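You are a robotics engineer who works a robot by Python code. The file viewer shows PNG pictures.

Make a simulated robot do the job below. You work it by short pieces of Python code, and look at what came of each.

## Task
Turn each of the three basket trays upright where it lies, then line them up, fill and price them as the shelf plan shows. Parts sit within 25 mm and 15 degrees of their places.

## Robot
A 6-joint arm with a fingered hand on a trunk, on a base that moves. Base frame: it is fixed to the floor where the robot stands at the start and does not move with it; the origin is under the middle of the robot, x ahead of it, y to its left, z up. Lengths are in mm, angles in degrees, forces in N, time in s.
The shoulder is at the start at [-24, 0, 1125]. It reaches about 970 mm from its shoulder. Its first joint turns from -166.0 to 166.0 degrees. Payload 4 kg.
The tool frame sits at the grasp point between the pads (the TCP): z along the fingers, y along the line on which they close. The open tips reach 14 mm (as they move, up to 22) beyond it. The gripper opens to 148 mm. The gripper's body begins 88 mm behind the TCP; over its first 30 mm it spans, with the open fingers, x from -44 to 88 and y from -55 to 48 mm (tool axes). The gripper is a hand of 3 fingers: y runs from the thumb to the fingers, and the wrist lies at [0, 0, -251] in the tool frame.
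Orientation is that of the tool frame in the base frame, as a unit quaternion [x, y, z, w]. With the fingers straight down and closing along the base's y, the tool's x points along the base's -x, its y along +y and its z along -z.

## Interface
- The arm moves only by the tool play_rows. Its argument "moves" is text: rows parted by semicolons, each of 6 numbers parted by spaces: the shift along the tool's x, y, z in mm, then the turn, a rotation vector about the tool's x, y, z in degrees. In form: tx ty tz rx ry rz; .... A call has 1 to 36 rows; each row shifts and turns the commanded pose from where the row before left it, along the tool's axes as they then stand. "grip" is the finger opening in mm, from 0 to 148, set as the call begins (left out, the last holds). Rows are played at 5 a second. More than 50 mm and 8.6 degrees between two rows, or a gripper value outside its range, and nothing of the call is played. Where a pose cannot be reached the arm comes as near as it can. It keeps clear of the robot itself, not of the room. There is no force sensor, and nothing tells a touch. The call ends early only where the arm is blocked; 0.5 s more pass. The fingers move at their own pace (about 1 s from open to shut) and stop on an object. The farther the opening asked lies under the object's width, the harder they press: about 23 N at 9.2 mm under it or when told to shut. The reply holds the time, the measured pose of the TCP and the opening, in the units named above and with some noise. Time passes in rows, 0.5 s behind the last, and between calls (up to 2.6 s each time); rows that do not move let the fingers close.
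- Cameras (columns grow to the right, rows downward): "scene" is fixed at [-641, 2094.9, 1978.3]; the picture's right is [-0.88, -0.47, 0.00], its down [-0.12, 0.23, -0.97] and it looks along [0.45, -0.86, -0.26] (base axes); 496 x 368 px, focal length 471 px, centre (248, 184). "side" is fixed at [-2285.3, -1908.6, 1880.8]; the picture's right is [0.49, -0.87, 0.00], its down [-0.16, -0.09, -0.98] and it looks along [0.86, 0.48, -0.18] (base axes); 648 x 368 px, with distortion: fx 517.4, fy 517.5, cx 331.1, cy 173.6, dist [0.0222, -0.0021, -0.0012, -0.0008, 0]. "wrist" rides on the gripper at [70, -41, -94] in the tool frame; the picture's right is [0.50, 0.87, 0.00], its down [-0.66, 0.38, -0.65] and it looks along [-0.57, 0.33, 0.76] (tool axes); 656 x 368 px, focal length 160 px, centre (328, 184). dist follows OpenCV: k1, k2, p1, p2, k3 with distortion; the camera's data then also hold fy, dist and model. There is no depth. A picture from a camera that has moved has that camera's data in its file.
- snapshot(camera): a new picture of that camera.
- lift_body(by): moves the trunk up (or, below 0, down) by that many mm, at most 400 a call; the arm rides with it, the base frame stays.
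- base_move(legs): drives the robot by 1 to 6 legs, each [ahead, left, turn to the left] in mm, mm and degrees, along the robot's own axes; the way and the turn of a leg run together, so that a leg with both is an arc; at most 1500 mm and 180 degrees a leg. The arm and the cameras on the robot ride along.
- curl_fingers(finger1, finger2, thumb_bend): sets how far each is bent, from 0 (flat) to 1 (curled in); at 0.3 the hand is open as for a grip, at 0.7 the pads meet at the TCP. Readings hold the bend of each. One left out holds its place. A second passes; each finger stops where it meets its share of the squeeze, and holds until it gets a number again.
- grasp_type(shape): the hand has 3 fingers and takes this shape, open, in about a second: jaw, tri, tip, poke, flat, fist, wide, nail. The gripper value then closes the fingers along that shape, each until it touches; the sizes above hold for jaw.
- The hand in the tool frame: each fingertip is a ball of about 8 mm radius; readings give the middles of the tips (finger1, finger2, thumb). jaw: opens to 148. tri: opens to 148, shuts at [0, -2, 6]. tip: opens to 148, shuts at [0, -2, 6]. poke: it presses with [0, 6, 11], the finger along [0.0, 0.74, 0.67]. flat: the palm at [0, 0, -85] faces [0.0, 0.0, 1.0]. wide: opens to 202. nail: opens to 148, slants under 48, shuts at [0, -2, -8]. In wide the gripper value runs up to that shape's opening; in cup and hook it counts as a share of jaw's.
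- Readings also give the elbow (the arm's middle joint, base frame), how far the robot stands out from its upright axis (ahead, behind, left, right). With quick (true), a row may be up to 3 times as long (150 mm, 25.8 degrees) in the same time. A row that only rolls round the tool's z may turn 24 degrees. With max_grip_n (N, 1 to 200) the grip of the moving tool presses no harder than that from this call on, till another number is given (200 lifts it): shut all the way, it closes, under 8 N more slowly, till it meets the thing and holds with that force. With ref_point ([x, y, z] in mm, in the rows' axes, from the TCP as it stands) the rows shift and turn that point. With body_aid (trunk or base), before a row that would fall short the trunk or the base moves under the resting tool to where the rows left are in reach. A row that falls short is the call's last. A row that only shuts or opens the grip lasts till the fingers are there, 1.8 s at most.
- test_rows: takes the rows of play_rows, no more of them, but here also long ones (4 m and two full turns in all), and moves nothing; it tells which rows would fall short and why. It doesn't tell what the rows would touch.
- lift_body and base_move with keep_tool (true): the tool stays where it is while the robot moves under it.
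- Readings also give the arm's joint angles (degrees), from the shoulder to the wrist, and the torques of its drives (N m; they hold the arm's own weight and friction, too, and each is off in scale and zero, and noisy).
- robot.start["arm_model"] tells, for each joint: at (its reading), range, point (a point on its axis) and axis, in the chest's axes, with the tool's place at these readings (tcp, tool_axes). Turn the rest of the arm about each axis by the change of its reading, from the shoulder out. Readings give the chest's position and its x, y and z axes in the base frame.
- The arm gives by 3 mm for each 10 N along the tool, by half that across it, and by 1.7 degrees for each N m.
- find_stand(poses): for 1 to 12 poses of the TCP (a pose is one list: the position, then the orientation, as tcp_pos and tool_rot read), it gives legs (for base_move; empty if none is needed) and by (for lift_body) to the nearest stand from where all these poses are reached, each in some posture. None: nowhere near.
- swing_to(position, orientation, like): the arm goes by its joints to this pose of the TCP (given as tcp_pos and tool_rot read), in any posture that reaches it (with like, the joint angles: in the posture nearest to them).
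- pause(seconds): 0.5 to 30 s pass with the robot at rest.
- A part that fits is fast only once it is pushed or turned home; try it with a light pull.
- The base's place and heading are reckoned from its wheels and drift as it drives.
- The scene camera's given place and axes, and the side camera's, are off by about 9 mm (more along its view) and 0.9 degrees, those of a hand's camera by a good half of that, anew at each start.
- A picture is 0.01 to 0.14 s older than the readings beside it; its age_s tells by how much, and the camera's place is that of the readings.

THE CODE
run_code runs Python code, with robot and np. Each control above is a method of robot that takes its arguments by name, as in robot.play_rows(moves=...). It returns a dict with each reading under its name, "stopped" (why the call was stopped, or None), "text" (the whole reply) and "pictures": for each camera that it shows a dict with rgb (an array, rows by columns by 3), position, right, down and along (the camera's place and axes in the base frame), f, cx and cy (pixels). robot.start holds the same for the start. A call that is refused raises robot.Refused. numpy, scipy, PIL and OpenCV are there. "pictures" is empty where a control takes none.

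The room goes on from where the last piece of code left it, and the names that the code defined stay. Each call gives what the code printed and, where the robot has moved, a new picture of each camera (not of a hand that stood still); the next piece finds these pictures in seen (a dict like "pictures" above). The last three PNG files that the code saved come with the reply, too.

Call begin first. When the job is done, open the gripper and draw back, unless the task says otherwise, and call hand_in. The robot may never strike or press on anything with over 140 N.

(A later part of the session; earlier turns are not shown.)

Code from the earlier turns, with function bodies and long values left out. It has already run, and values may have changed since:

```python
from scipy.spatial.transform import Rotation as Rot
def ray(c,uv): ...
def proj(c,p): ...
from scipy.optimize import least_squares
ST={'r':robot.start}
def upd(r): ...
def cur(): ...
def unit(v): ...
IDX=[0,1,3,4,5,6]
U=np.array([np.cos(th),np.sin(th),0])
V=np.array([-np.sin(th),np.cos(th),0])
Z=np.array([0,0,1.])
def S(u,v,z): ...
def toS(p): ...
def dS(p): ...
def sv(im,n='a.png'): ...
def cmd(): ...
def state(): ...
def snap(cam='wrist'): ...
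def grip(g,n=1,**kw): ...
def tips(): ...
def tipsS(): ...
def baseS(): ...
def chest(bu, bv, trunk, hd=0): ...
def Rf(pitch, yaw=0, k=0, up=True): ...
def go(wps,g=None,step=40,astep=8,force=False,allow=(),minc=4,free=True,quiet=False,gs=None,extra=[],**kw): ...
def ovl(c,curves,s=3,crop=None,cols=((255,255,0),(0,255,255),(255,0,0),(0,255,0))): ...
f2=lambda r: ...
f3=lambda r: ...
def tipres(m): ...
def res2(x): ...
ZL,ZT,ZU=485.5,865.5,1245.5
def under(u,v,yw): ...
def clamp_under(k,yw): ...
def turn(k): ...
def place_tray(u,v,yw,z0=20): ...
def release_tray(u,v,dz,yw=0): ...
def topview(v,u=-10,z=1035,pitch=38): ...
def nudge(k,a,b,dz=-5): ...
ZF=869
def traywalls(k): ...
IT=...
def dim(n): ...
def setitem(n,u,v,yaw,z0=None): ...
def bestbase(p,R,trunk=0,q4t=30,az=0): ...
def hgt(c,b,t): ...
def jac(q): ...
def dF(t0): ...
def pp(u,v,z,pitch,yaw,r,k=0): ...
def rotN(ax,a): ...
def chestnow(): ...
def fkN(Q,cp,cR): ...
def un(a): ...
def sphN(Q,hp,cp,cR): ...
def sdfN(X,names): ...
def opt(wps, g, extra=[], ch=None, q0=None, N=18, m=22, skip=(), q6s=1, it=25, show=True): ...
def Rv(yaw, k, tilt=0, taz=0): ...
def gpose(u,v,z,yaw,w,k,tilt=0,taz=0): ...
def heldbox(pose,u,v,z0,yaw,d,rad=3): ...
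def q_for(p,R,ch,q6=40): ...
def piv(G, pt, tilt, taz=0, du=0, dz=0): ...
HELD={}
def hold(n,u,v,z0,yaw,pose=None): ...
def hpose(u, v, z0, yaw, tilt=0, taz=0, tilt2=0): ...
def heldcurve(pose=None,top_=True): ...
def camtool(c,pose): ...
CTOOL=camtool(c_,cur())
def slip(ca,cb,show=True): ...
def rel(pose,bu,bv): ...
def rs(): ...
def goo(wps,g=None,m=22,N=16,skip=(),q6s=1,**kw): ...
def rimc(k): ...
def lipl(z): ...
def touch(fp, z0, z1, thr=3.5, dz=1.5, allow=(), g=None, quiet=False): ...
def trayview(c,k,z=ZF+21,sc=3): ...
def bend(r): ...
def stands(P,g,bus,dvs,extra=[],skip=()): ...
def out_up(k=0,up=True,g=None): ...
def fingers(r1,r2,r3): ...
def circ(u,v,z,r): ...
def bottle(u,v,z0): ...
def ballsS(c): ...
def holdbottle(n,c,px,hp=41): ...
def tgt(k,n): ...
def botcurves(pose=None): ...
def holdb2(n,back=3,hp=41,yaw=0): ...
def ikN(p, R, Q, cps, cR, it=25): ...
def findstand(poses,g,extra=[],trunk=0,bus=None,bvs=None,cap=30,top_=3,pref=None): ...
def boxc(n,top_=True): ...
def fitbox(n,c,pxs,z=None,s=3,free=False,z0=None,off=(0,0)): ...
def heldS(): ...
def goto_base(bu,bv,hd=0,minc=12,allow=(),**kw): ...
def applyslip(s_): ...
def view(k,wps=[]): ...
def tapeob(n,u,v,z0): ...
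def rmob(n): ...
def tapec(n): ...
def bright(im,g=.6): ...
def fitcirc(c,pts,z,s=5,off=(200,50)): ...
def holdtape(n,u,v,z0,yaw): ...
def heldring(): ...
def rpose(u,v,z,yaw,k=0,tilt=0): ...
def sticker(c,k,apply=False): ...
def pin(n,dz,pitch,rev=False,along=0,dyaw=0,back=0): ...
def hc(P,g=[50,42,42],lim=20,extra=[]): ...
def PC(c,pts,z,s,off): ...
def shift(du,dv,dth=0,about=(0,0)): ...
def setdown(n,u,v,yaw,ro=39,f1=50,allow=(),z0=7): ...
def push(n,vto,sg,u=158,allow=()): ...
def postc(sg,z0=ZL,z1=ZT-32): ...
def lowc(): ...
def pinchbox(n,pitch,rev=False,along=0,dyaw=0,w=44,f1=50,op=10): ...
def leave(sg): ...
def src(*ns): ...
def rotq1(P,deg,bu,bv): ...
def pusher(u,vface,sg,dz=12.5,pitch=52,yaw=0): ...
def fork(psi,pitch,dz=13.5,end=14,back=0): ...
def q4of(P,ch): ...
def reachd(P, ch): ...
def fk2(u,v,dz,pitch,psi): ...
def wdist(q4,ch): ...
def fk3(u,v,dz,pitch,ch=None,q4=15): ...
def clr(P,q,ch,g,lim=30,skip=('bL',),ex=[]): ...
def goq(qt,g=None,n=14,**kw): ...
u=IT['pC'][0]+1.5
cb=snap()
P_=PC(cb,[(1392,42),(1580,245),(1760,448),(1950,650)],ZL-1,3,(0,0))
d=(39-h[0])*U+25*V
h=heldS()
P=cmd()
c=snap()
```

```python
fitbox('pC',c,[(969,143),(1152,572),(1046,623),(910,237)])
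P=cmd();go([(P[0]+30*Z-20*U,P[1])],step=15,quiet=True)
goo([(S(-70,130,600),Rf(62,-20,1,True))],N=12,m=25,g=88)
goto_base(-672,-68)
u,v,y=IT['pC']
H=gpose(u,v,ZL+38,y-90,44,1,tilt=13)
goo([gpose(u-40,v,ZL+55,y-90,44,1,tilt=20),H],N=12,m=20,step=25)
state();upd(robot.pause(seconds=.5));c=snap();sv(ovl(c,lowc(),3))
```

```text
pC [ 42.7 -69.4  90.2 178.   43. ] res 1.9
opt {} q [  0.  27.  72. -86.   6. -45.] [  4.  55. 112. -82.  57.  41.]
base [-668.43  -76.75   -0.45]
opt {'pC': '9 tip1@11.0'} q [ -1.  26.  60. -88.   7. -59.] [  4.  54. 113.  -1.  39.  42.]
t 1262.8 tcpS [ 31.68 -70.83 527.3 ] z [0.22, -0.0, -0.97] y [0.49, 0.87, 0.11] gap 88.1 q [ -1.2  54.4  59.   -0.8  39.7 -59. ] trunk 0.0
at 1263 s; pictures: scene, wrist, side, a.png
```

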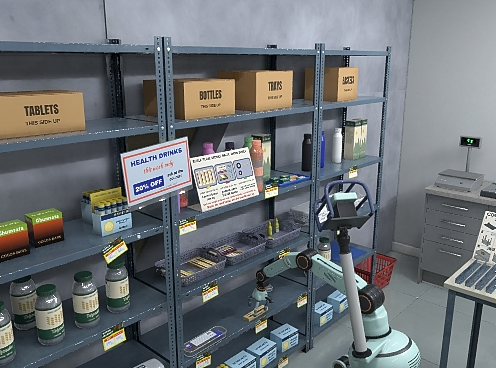

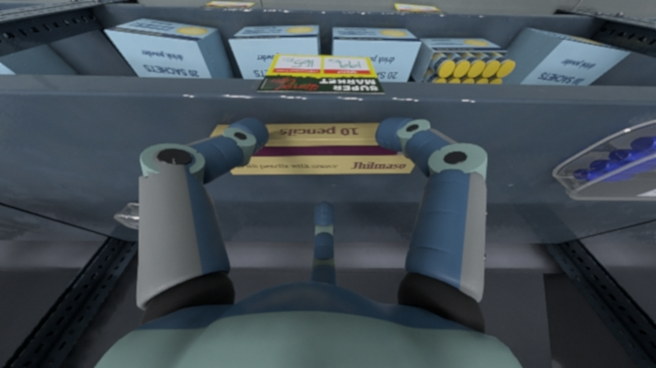

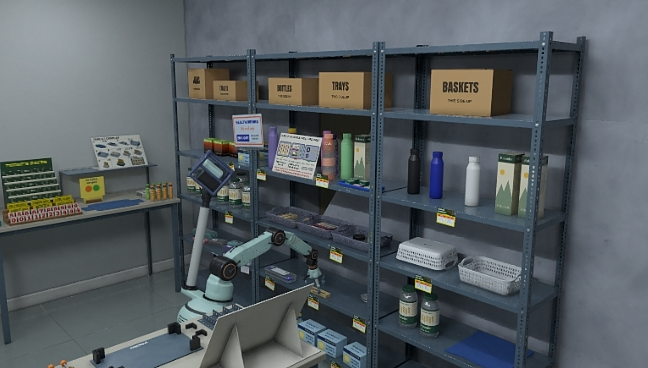

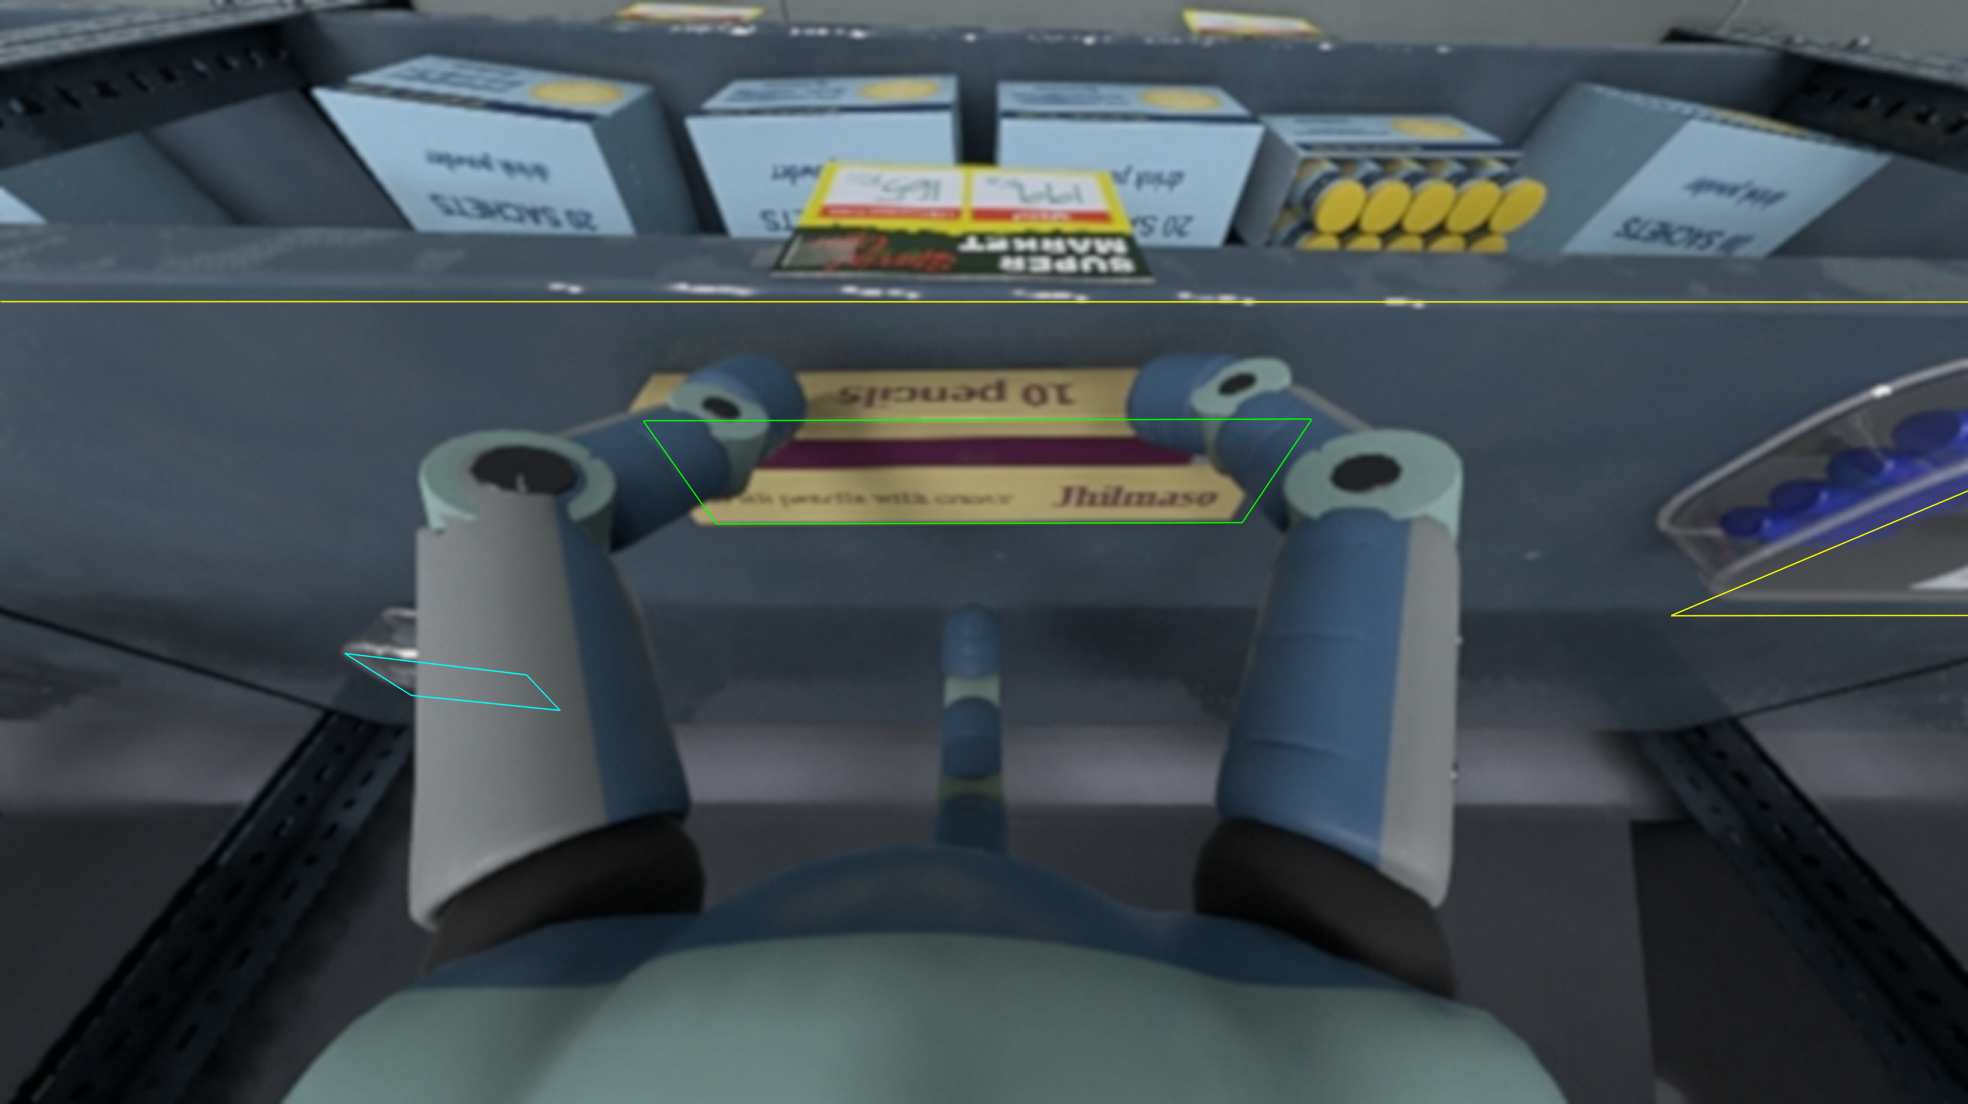

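```python
P_=PC(c,[(565,287),(880,293),(1215,298),(1405,302)],ZL-1,3,(0,0));print(P_)
k_=np.polyfit(P_[:,1],P_[:,0],1);shift(np.polyval(k_,-70),-4,-np.degrees(k_[0])*.7,(0,-70))
fitbox('pC',c,[(699,524),(1232,519)]);print(PC(c,[(654,374),(1135,370)],ZL,3,(0,0)))
u,v,y=IT['pC']
go([gpose(u,v,ZL+23,y-90,44,1,tilt=9),gpose(u,v,ZL+13,y-90,44,1,tilt=2)],g=80,step=8,astep=3,allow=('bL','pC'))
upd(robot.pause(seconds=.5));c0=snap();print(tipsS())
hold('pC',u,v,ZL,y)
grip(41,5,max_grip_n=10);ca=snap();print(tips(),tipsS());state()
sv(ovl(ca,[heldcurve()],3))
```

```text
[[  -3.04 -172.65]
 [  -1.58  -93.9 ]
 [  -0.35   -8.39]
 [   0.65   41.02]]
pC [ 43.3 -70.   91.5 178.   43. ] res 0.9
[[  23.16 -158.87]
 [  20.24  -19.76]]
chk n=5 err 0.0 dq 8 q4 33..59 q5 -1..-0 q6 40..63 q7 -60..-59 {'bL': '4 tip1@4', 'bT': '18 fore@3', 'pC': '4 tip1@0'}
[[   8.57  -31.36  500.05]
 [  79.57  -70.5   502.29]
 [   9.32 -114.21  500.05]]
[[ 25.4  14.4   4.6]
 [-32.8  19.5   5.8]
 [  0.3 -31.2   4.8]] [[ 17.14 -47.17 501.09]
 [ 70.76 -70.39 501.95]
 [ 17.51 -99.22 500.95]]
t 1267.0 tcpS [ 32.44 -71.92 506.3 ] z [0.04, -0.0, -1.0] y [0.48, 0.88, 0.02] gap 52.6 q [ -0.7  67.6  33.5  -0.3  62.8 -60.6] trunk 0.0
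at 1267 s; pictures: scene, wrist, side, a.png
```

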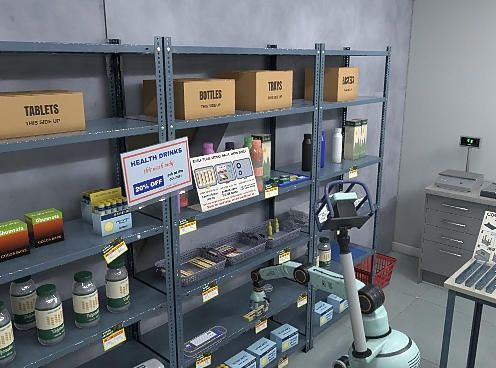

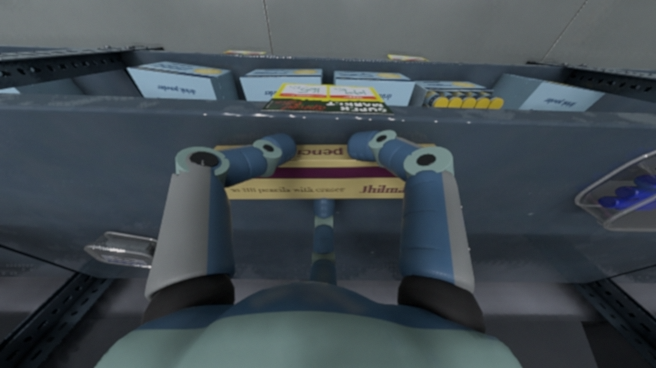

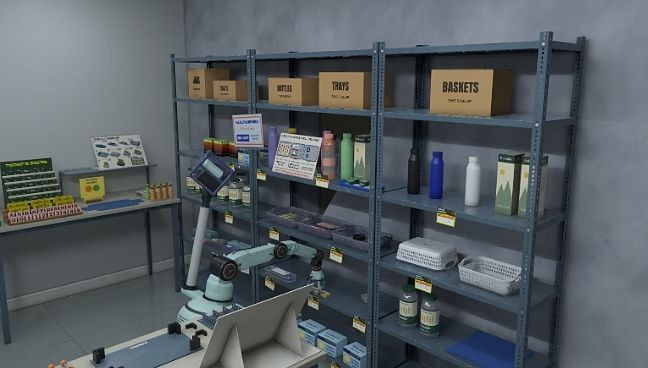

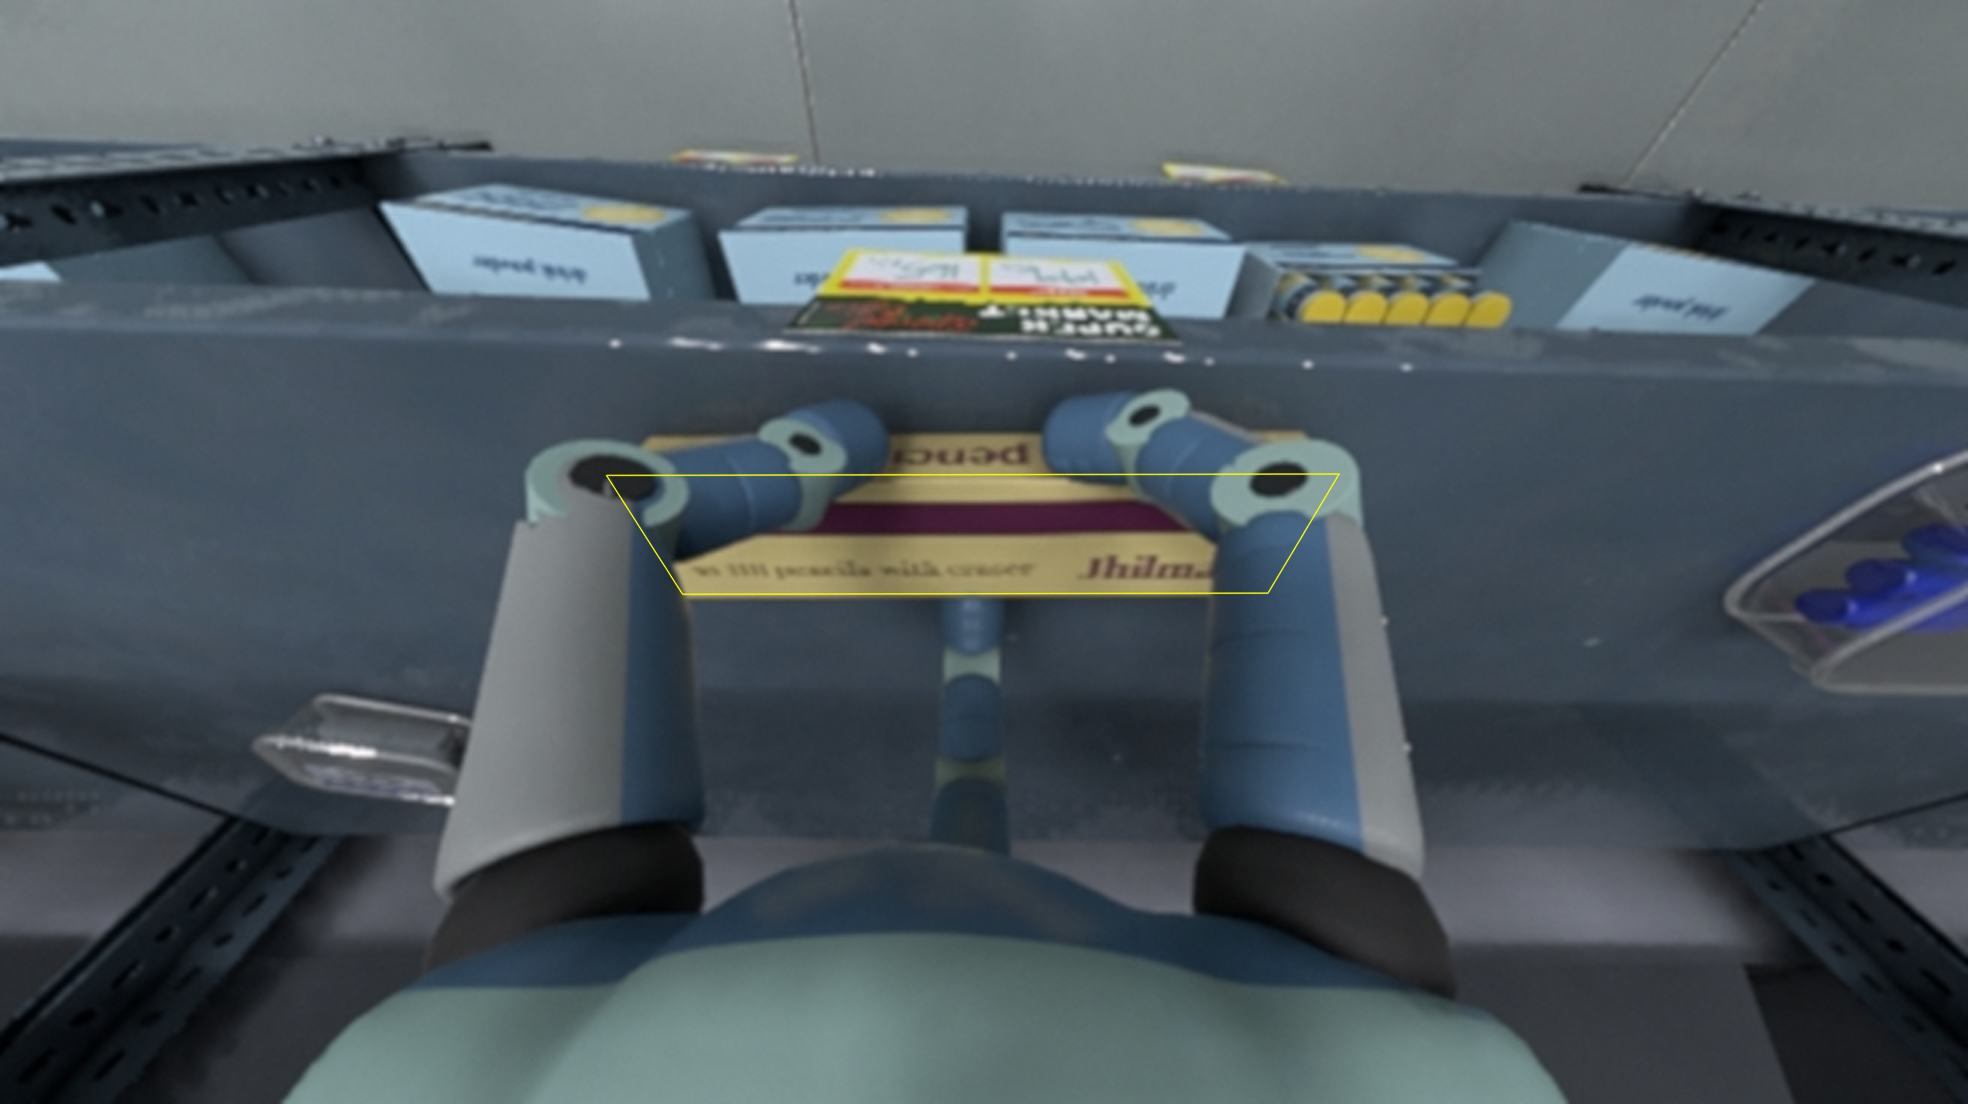

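```python
grip(66,2);P=cmd();go([(P[0]-2.2*Z,P[1])],quiet=True,allow=('bL',),free=False);upd(robot.pause(seconds=.5))
hold('pC',u+.7,v,ZL,y)
grip(41,4);ca=snap();print(tips(),tipsS());state()
go([hpose(u-2,v,ZL+8,y,tilt=3),hpose(u-10,v,ZL+20,y,tilt=8)],step=7,astep=3,extra=HELD['ex'],allow=('bL',))
upd(robot.pause(seconds=.8));cb=snap();s2=slip(ca,cb);print(tips());state()
sv(ovl(cb,[heldcurve()],2))
```

```text
[[ 25.5  13.8   4.9]
 [-33.   17.3   5.9]
 [ -0.3 -30.4   4.5]] [[ 17.81 -46.96 498.08]
 [ 70.92 -71.74 499.12]
 [ 19.43 -98.11 498.59]]
t 1270.9 tcpS [ 33.46 -71.23 503.6 ] z [0.04, -0.0, -1.0] y [0.48, 0.88, 0.02] gap 51.9 q [ -0.8  68.1  32.7  -0.3  63.  -60.5] trunk 0.0
chk n=5 err 0.0 dq 7 q4 33..60 q5 -1..-0 q6 42..63 q7 -60..-60 {'bL': '3 held@0', 'bT': '16 fore@1'}
slip n 57 shift [ 1.25 -0.05 -0.58] turn [-1.    1.06  0.18]
[[ 25.1   9.8   4.2]
 [-32.5  19.    5.7]
 [  0.1 -29.1   4.8]]
t 1273.3 tcpS [ 19.38 -70.76 523.3 ] z [0.18, 0.0, -0.98] y [0.47, 0.88, 0.09] gap 50.1 q [ -0.8  54.4  59.7  -0.6  41.7 -60.3] trunk 0.0
at 1273 s; pictures: scene, wrist, side, a.png
```

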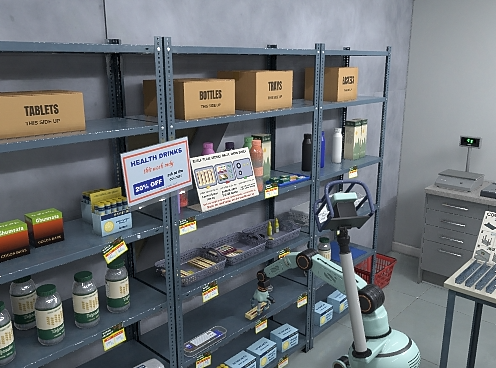

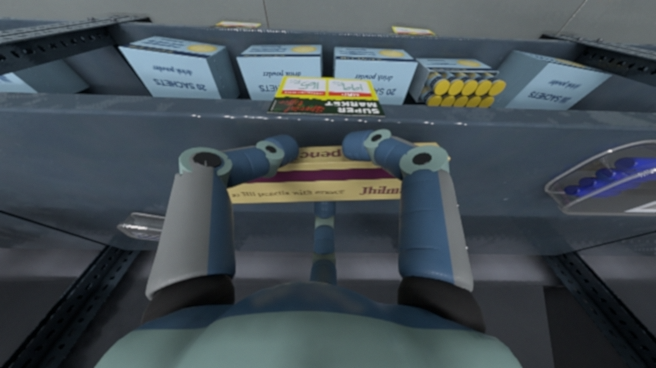

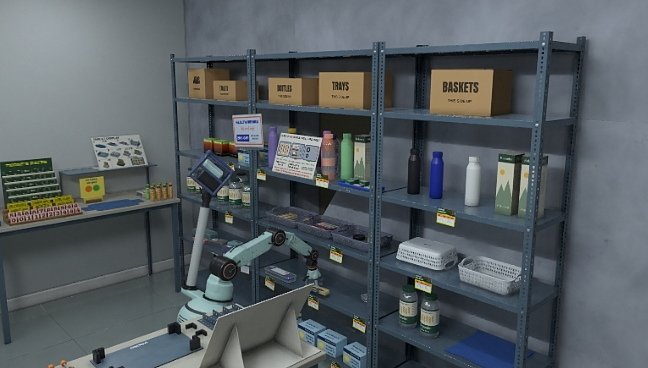

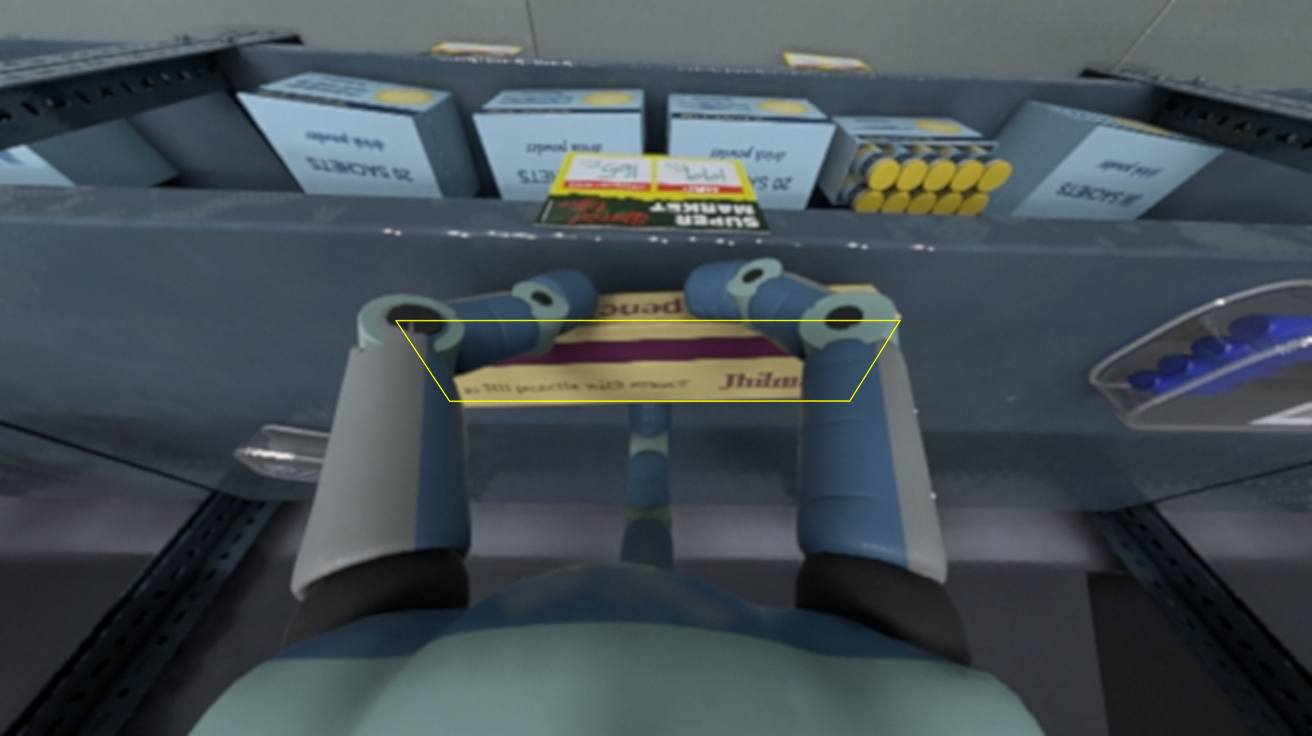

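```python
def edgefit(obs,s=2):
    # obs: list of (A,B,[px]) with A,B box corners as (a,b,top)
    d=dim(HELD['n']);M=HELD['M'];o=HELD['c']+M[:,2]*d[2]
    def f(x):
        r=[]
        for A,B,pxs in obs:
            X=np.array([[p[0]*d[0]/2,p[1]*d[1]/2,(p[2]-1)*d[2]] for p in (A,B)]);a,b=proj(CTOOL,o+(Rot.from_rotvec(np.radians(x[3:])).apply(X)+x[:3])@M.T)
            n=unit(np.array([-(b-a)[1],(b-a)[0]]));r+=[(np.array(p)/s-a)@n/.5 for p in pxs]
        return np.r_[r,x[:3]/2,x[3:]/2]
    s_=least_squares(f,np.zeros(6));print(s_.x.round(2));return s_.x
x=edgefit([((-1,-1,1),(1,-1,1),[(466,407),(800,400)]),((-1,1,0),(1,1,0),[(600,294),(875,286)]),((1,1,0),(1,1,1),[(875,286),(900,320)])])
applyslip(x)
b=baseS()
goo([hpose(-70,b[1],ZL+45,90,tilt=18),hpose(-130,b[1],750,90,tilt=28),hpose(-100,b[1],965,90,tilt=36)],N=20,m=28,step=30)
state()
goto_base(-630,335)
upd(robot.pause(seconds=.5));c=snap();print(heldS(),tips())
sv(ovl(c,[heldcurve(),rimc(1),rimc(2),lipl(ZT),boxc('pD'),boxc('pE')],3))
```

```text
[-2.39  0.12  3.32  2.83 -0.32  2.15]
opt {} q [ -1. -11.  60.  -2.  33. -60.] [ -1.  54. 103.  -0.  42. -55.]
t 1278.5 tcpS [-116.94  -78.41  970.4 ] z [0.65, -0.0, -0.76] y [0.4, 0.85, 0.35] gap 50.4 q [ -0.5 -10.8 103.4  -1.5  32.4 -56.3] trunk 0.0
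base [-631.3   345.25   -0.18]
[-64.36 342.62 964.56  90.15] [[ 24.   10.3   3.9]
 [-32.8  19.    6.1]
 [ -0.2 -29.4   4. ]]
at 1283 s; pictures: scene, wrist, side, a.png
```

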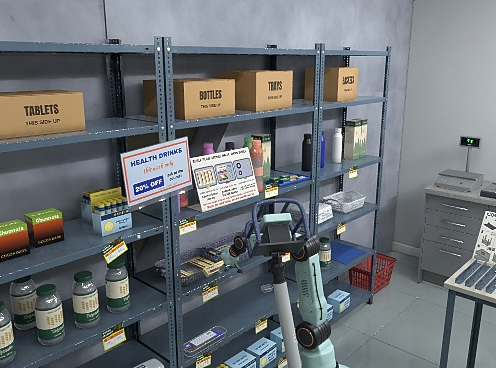

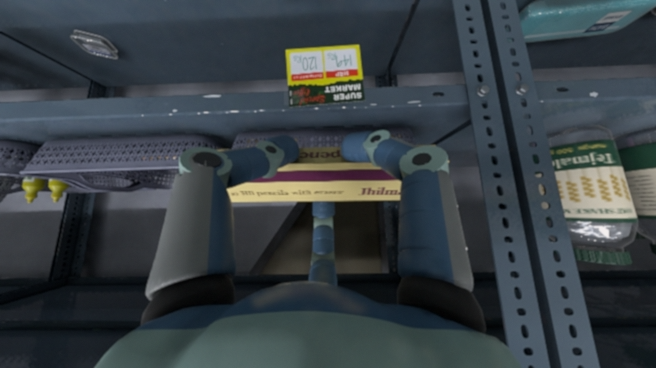

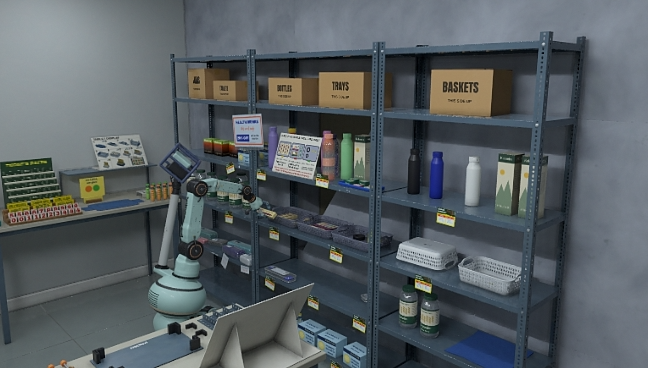

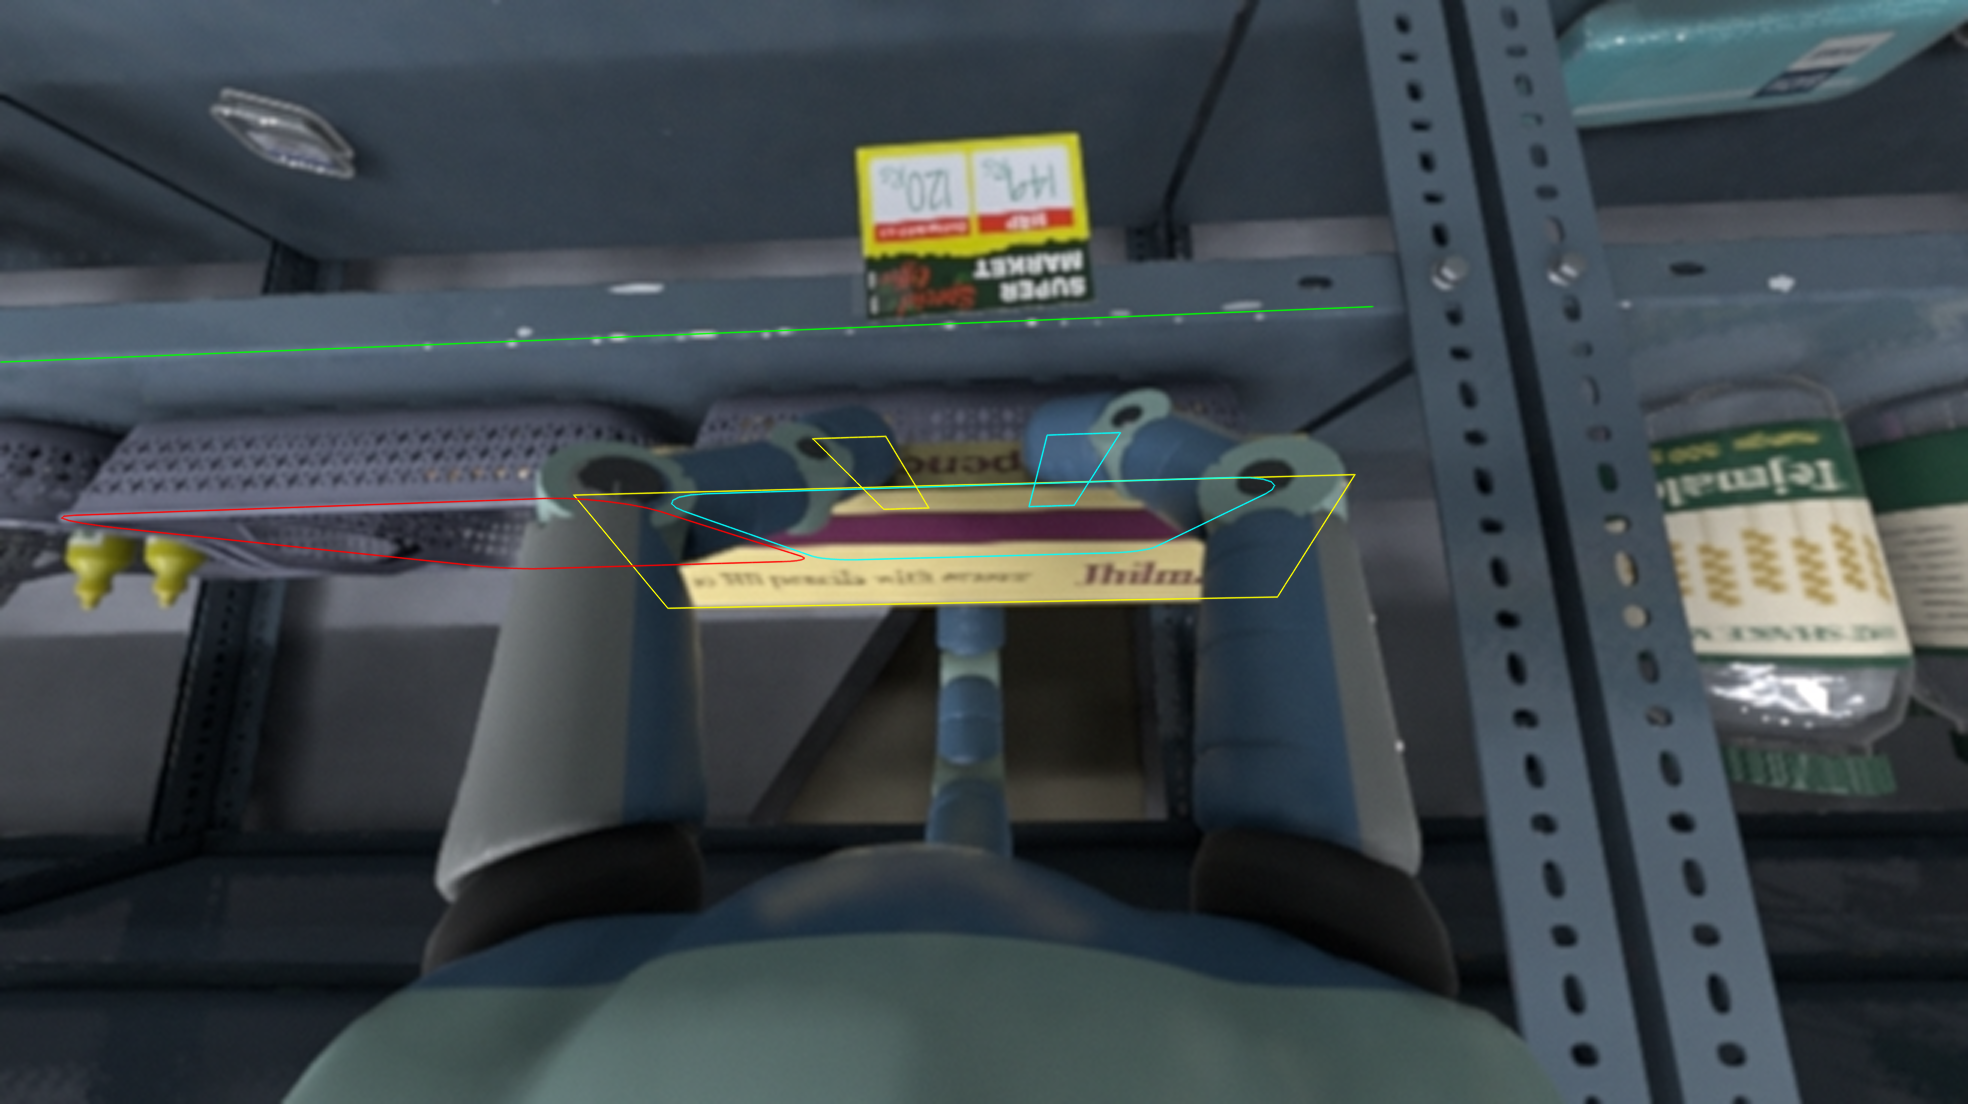

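```python
applyslip(np.array([1,0,-2.8,-2.4,0,-.9]))
def PU(c,x,y,u0,s=3):
    o,d=ray(c,np.array([x,y])/s);o=toS(o);d=dS(d);return o+d*(u0-o[0])/d[0]
print([PU(c,*p,-3).round(1) for p in ((868,316),(1094,301),(1400,230),(1460,660),(1515,1000))])
goo([hpose(-64,338,985,90,tilt=38)],N=5)
for bu in (-520,-475):
  ch=chest(bu,335,0)
  w=opt([rel(cmd(),bu,335) if 0 else (cmd()[0]+(bu-baseS()[0])*U,cmd()[1]),hpose(165,338,ZF+50,90,tilt=20),hpose(160,338,ZF+32,80,tilt=5),hpose(158,338,ZF+30,45,tilt=1),hpose(158,339,ZF+28,0)],rs(),extra=HELD['ex'],ch=ch,q0=ST['r']['joint angles'],m=12,N=24)
```

```text
[array([ -3. , 296.9, 862.4]), array([ -3. , 397.8, 859.6]), array([ -3. , 534.3, 831.4]), array([  -3. ,  530.2, 1018. ]), array([  -3. ,  530.2, 1135.5])]
opt {} q [ -0. -11. 101.  -1.  32. -59.] [  1. -11. 104.   0.  36. -57.]
end not reached 29.8527873529437 [ -2.5   45.33  12.09  -3.4  105.68  32.46]
opt {'bU': '7 j6@22.0', 'tagUL': '12 fore@18.0', 't1F0': '2 held@23.0', 't1F1': '6 held@23.0', 't1F2': '11 f3.2@4.5', 'pE': '11 f3.2@23.0', 'pB': '15 held@10.0', 'pD': '7 held@22.0'} q [ -6. -12.  12. -19.  37. -56.] [ -1.  45. 101.  -3. 106.  32.]
opt {'bU': '9 j6@23.0', 'tagUL': '12 fore@15.5', 't1F0': '15 held@20.5', 'pE': '11 held@10.5', 'pB': '12 held@9.0', 'pD': '11 held@20.5'} q [ -5. -12.  23. -19.  37. -56.] [ -1.  39. 101.  -3. 105.  33.]
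at 1284 s; pictures: scene, wrist, side
```

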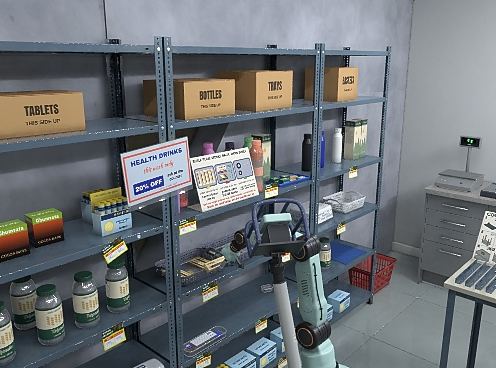

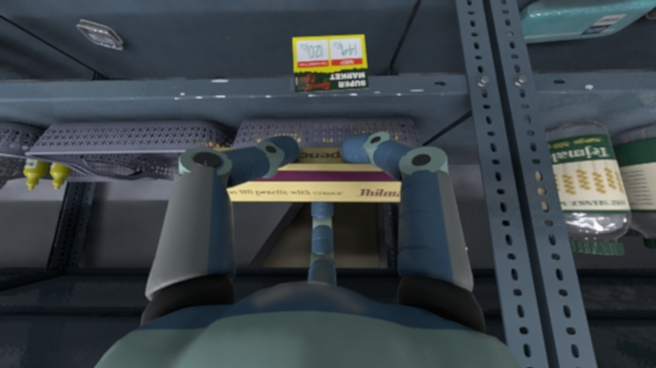

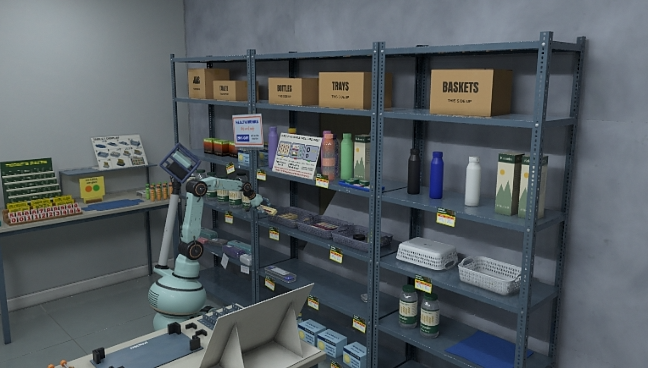

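```python
shift(0,-2)
goto_base(-470,322,minc=8)
goo([hpose(165,335,ZF+52,90,tilt=22)],N=12,m=14,step=15,astep=5,quiet=False)
state();upd(robot.pause(seconds=.5));c=snap();print(heldS(),tips())
sv(ovl(c,[heldcurve(),rimc(1),rimc(2),lipl(ZT),boxc('pD'),boxc('pE'),boxc('pA'),boxc('pB')],3))
```

```text
base [-472.65  316.91    0.02]
opt {'bU': '1 fore@11.0', 'pE': '13 held@10.0', 'pB': '13 held@10.0', 'pD': '13 held@10.0'} q [ -2. -11.  77.  -2.  37. -58.] [  0.   9. 100.  -1.  56. -56.]
chk n=11 err 0.0 dq 4 q4 77..100 q5 -2..-1 q6 37..56 q7 -58..-56 {'bU': '3 fore@10', 'pA': '16 held@9', 'pE': '13 held@9', 'pB': '13 held@9', 'pD': '13 held@9'}
Traceback (most recent call last):
  File "code249", line 3, in <module>
    goo([hpose(165,335,ZF+52,90,tilt=22)],N=12,m=14,step=15,astep=5,quiet=False)
    ~~~^^^^^^^^^^^^^^^^^^^^^^^^^^^^^^^^^^^^^^^^^^^^^^^^^^^^^^^^^^^^^^^^^^^^^^^^^
  File "code106", line 8, in goo
    return go(w,g=g,extra=ex,**kw)
  File "code32", line 13, in go
    if (not ok or bad) and not force: raise RuntimeError('path refused %s'%bad)
                                      ^^^^^^^^^^^^^^^^^^^^^^^^^^^^^^^^^^^^^^^^^
RuntimeError: path refused {'bU': (np.float64(2.598245390295233), 'fore', 10)}
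at 1286 s; pictures: scene, wrist, side
```

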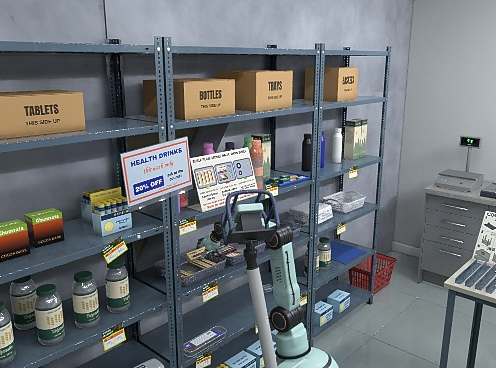

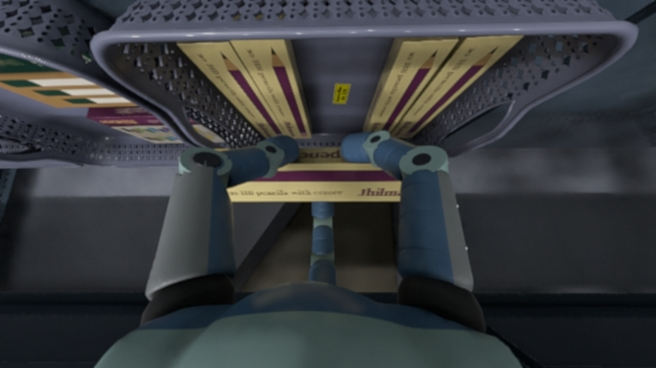

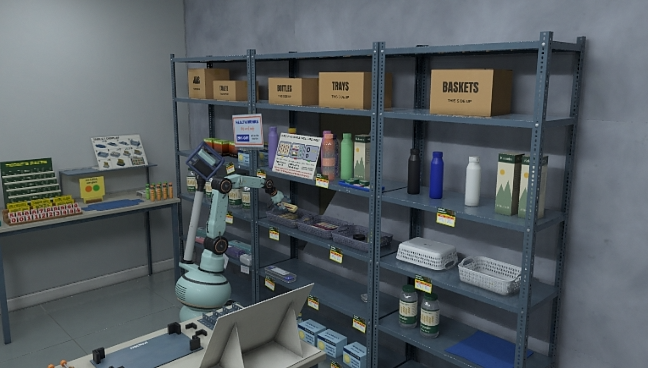

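```python
upd(robot.pause(seconds=.5));c=snap();d=sticker(c,1)
print(PC(c,[(335*3,84*3),(350*3,84*3),(347*3,103*3),(333*3,103*3)],ZF+1.5,3,(0,0)).mean(0))
sv(ovl(c,[heldcurve(),rimc(1),boxc('pD'),boxc('pE'),boxc('pA'),boxc('pB')],6,(170,20,490,210)))
```

```text
sticker 1 [ 1.7 -0. ] [19.82 38.77]
[159.6  337.08]
at 1287 s; pictures: scene, wrist, side, a.png
```

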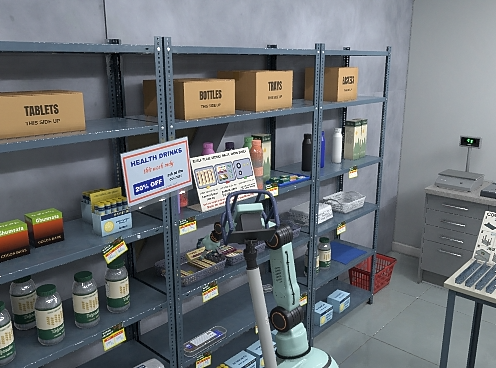

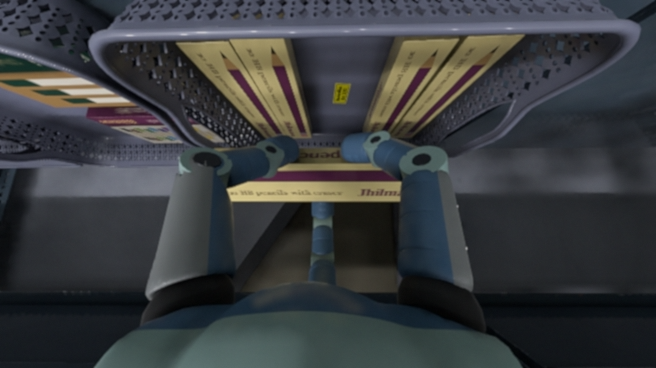

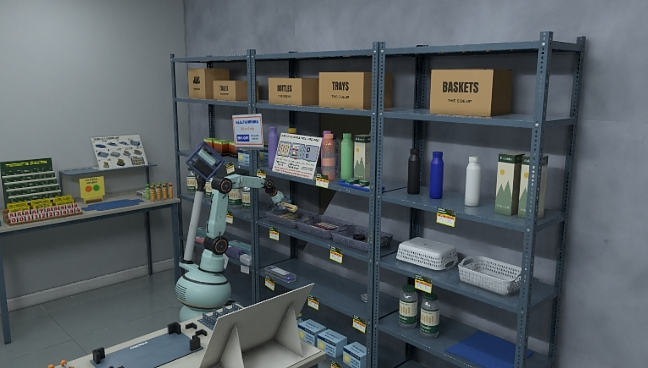

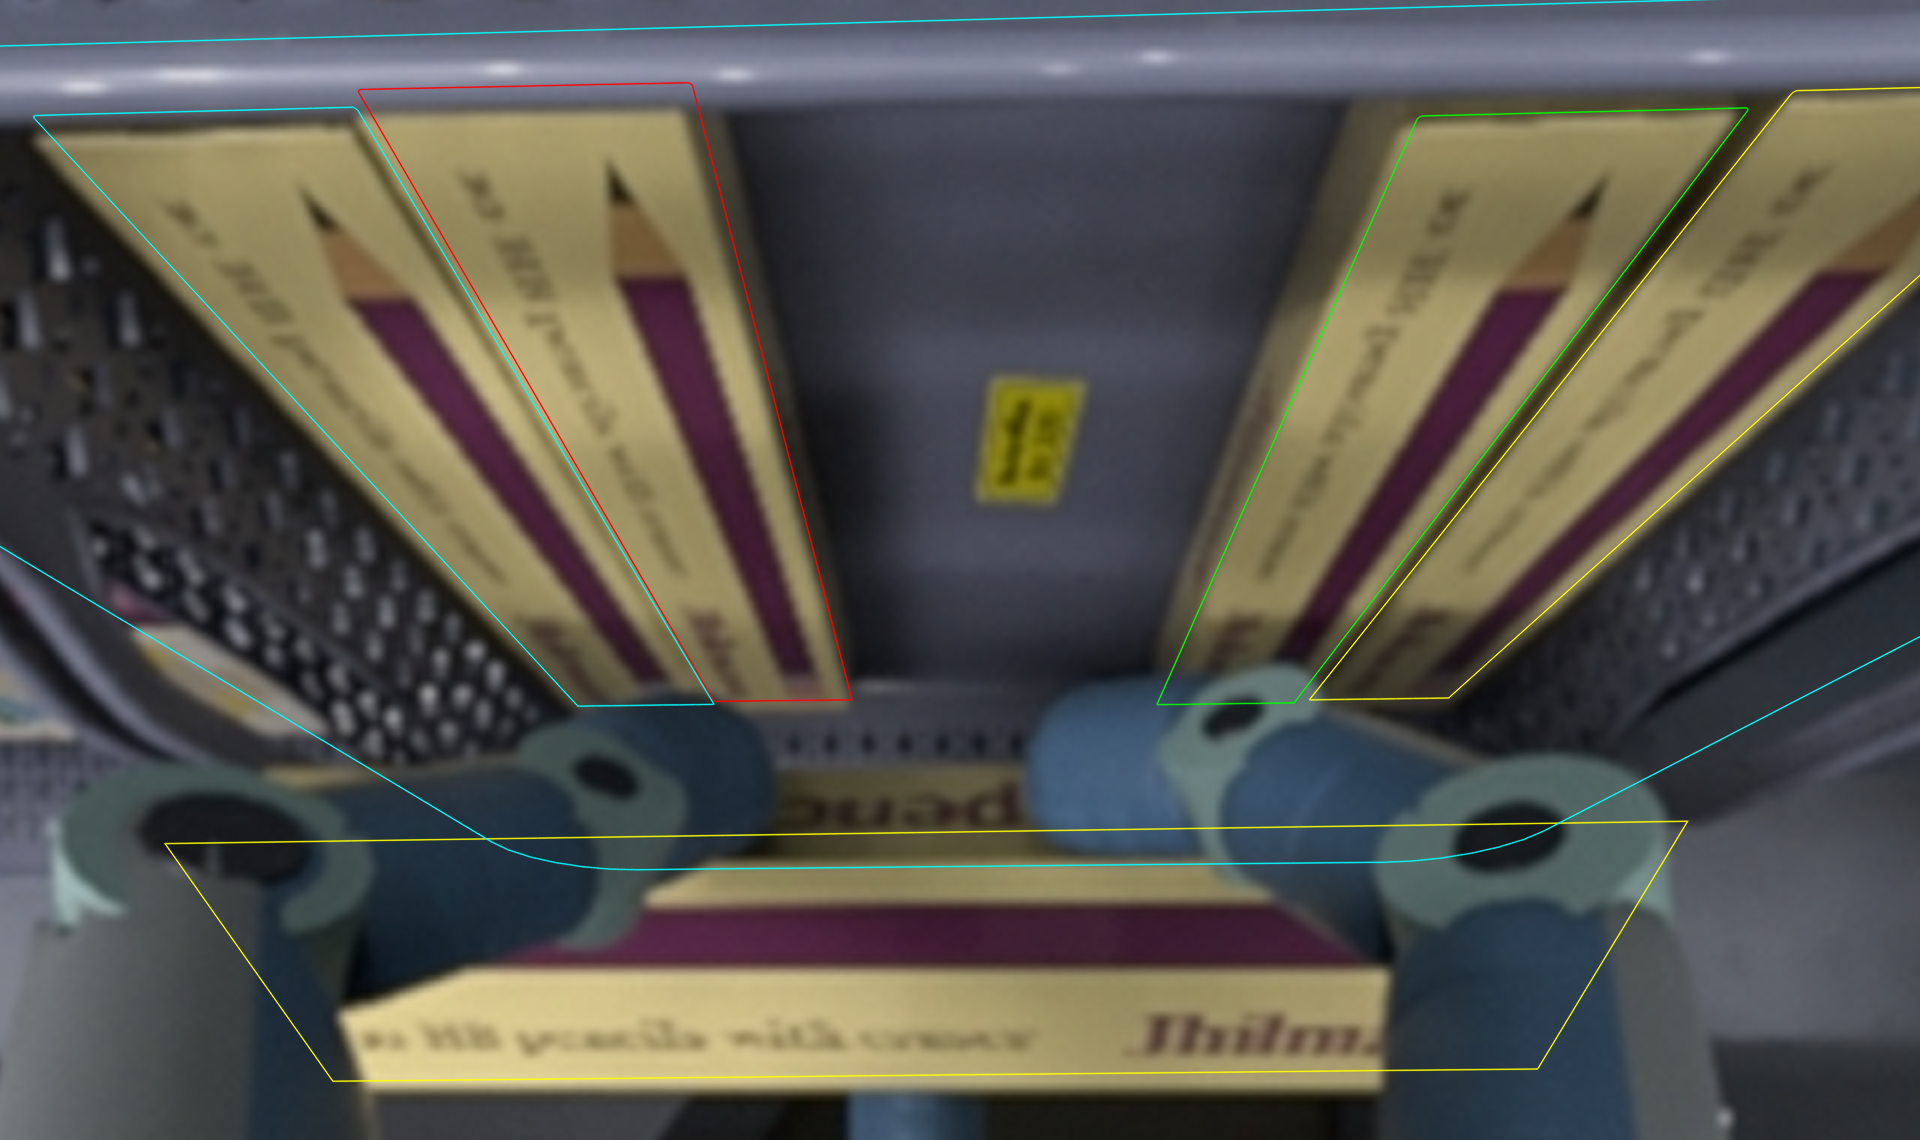

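```python
shift(1.5,-1);applyslip(np.array([0,-1,1,0,0,-.9]))
goo([hpose(165,338,ZF+42,90,tilt=22),hpose(160,338,ZF+32,80,tilt=5),hpose(158,338,ZF+30,45,tilt=1),hpose(158,338,ZF+27,10),hpose(158,338,ZF+22,0)],N=24,m=12,step=15,astep=5,quiet=False)
state();upd(robot.pause(seconds=.5));c=snap();print(heldS(),tips())
r0=rs()
for v in (335,338,341): print(v,hc(hpose(158,v,ZF+1.5,0),r0,15),hc(hpose(158,v,ZF+1.5,0),[33,42,34],15))
sv(ovl(c,[heldcurve(),rimc(1),boxc('pD'),boxc('pE'),boxc('pA'),boxc('pB')],3))
```

```text
opt {'bU': '11 j6@21.0', 'tagUL': '15 fore@16.5', 't1F0': '15 held@21.0', 'pE': '12 held@12.5', 'pB': '12 held@11.0', 'pD': '11 held@21.0'} q [ -6. -11.  30. -19.  37. -58.] [  0.  36. 100.  -1. 100.  34.]
chk n=31 err 0.0 dq 4 q4 30..100 q5 -19..-1 q6 37..100 q7 -58..34 {'bU': '11 j6@26', 'tagUL': '16 fore@15', 't1F0': '15 held@26', 't1F1': '16 held@24', 't1B1': '19 held@13', 'pE': '12 held@11', 'pB': '12 held@10', 'pD': '11 held@26'}
t 1293.3 tcpS [159.88 348.91 908.2 ] z [-0.01, -0.04, -1.0] y [0.87, -0.5, 0.02] gap 50.4 q [ -3.9  36.5  29.3  -3.6 100.9  33.2] trunk -1.0
[159.87 337.54 891.18  -0.02] [[ 22.9  10.8   2.7]
 [-35.4  17.8   5.4]
 [ -0.2 -29.4   4. ]]
335 {'bT': (7, 'tip1'), 'pE': (6, 'f3.2'), 'pD': (-2, 'f2.2')} {'bT': (7, 'tip1'), 'pE': (4, 'f3.2'), 'pD': (-3, 'f2.2')}
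338 {'bT': (7, 'tip1'), 'pE': (3, 'f3.2'), 'pD': (1, 'f2.2')} {'bT': (7, 'tip1'), 'pE': (1, 'f3.2'), 'pD': (-1, 'f2.2')}
341 {'bT': (7, 'tip1'), 'pE': (0, 'f3.2'), 'pD': (3, 'f2.2')} {'bT': (7, 'tip1'), 'pE': (-2, 'f3.2'), 'pD': (2, 'f2.2')}
at 1294 s; pictures: scene, wrist, side, a.png
```

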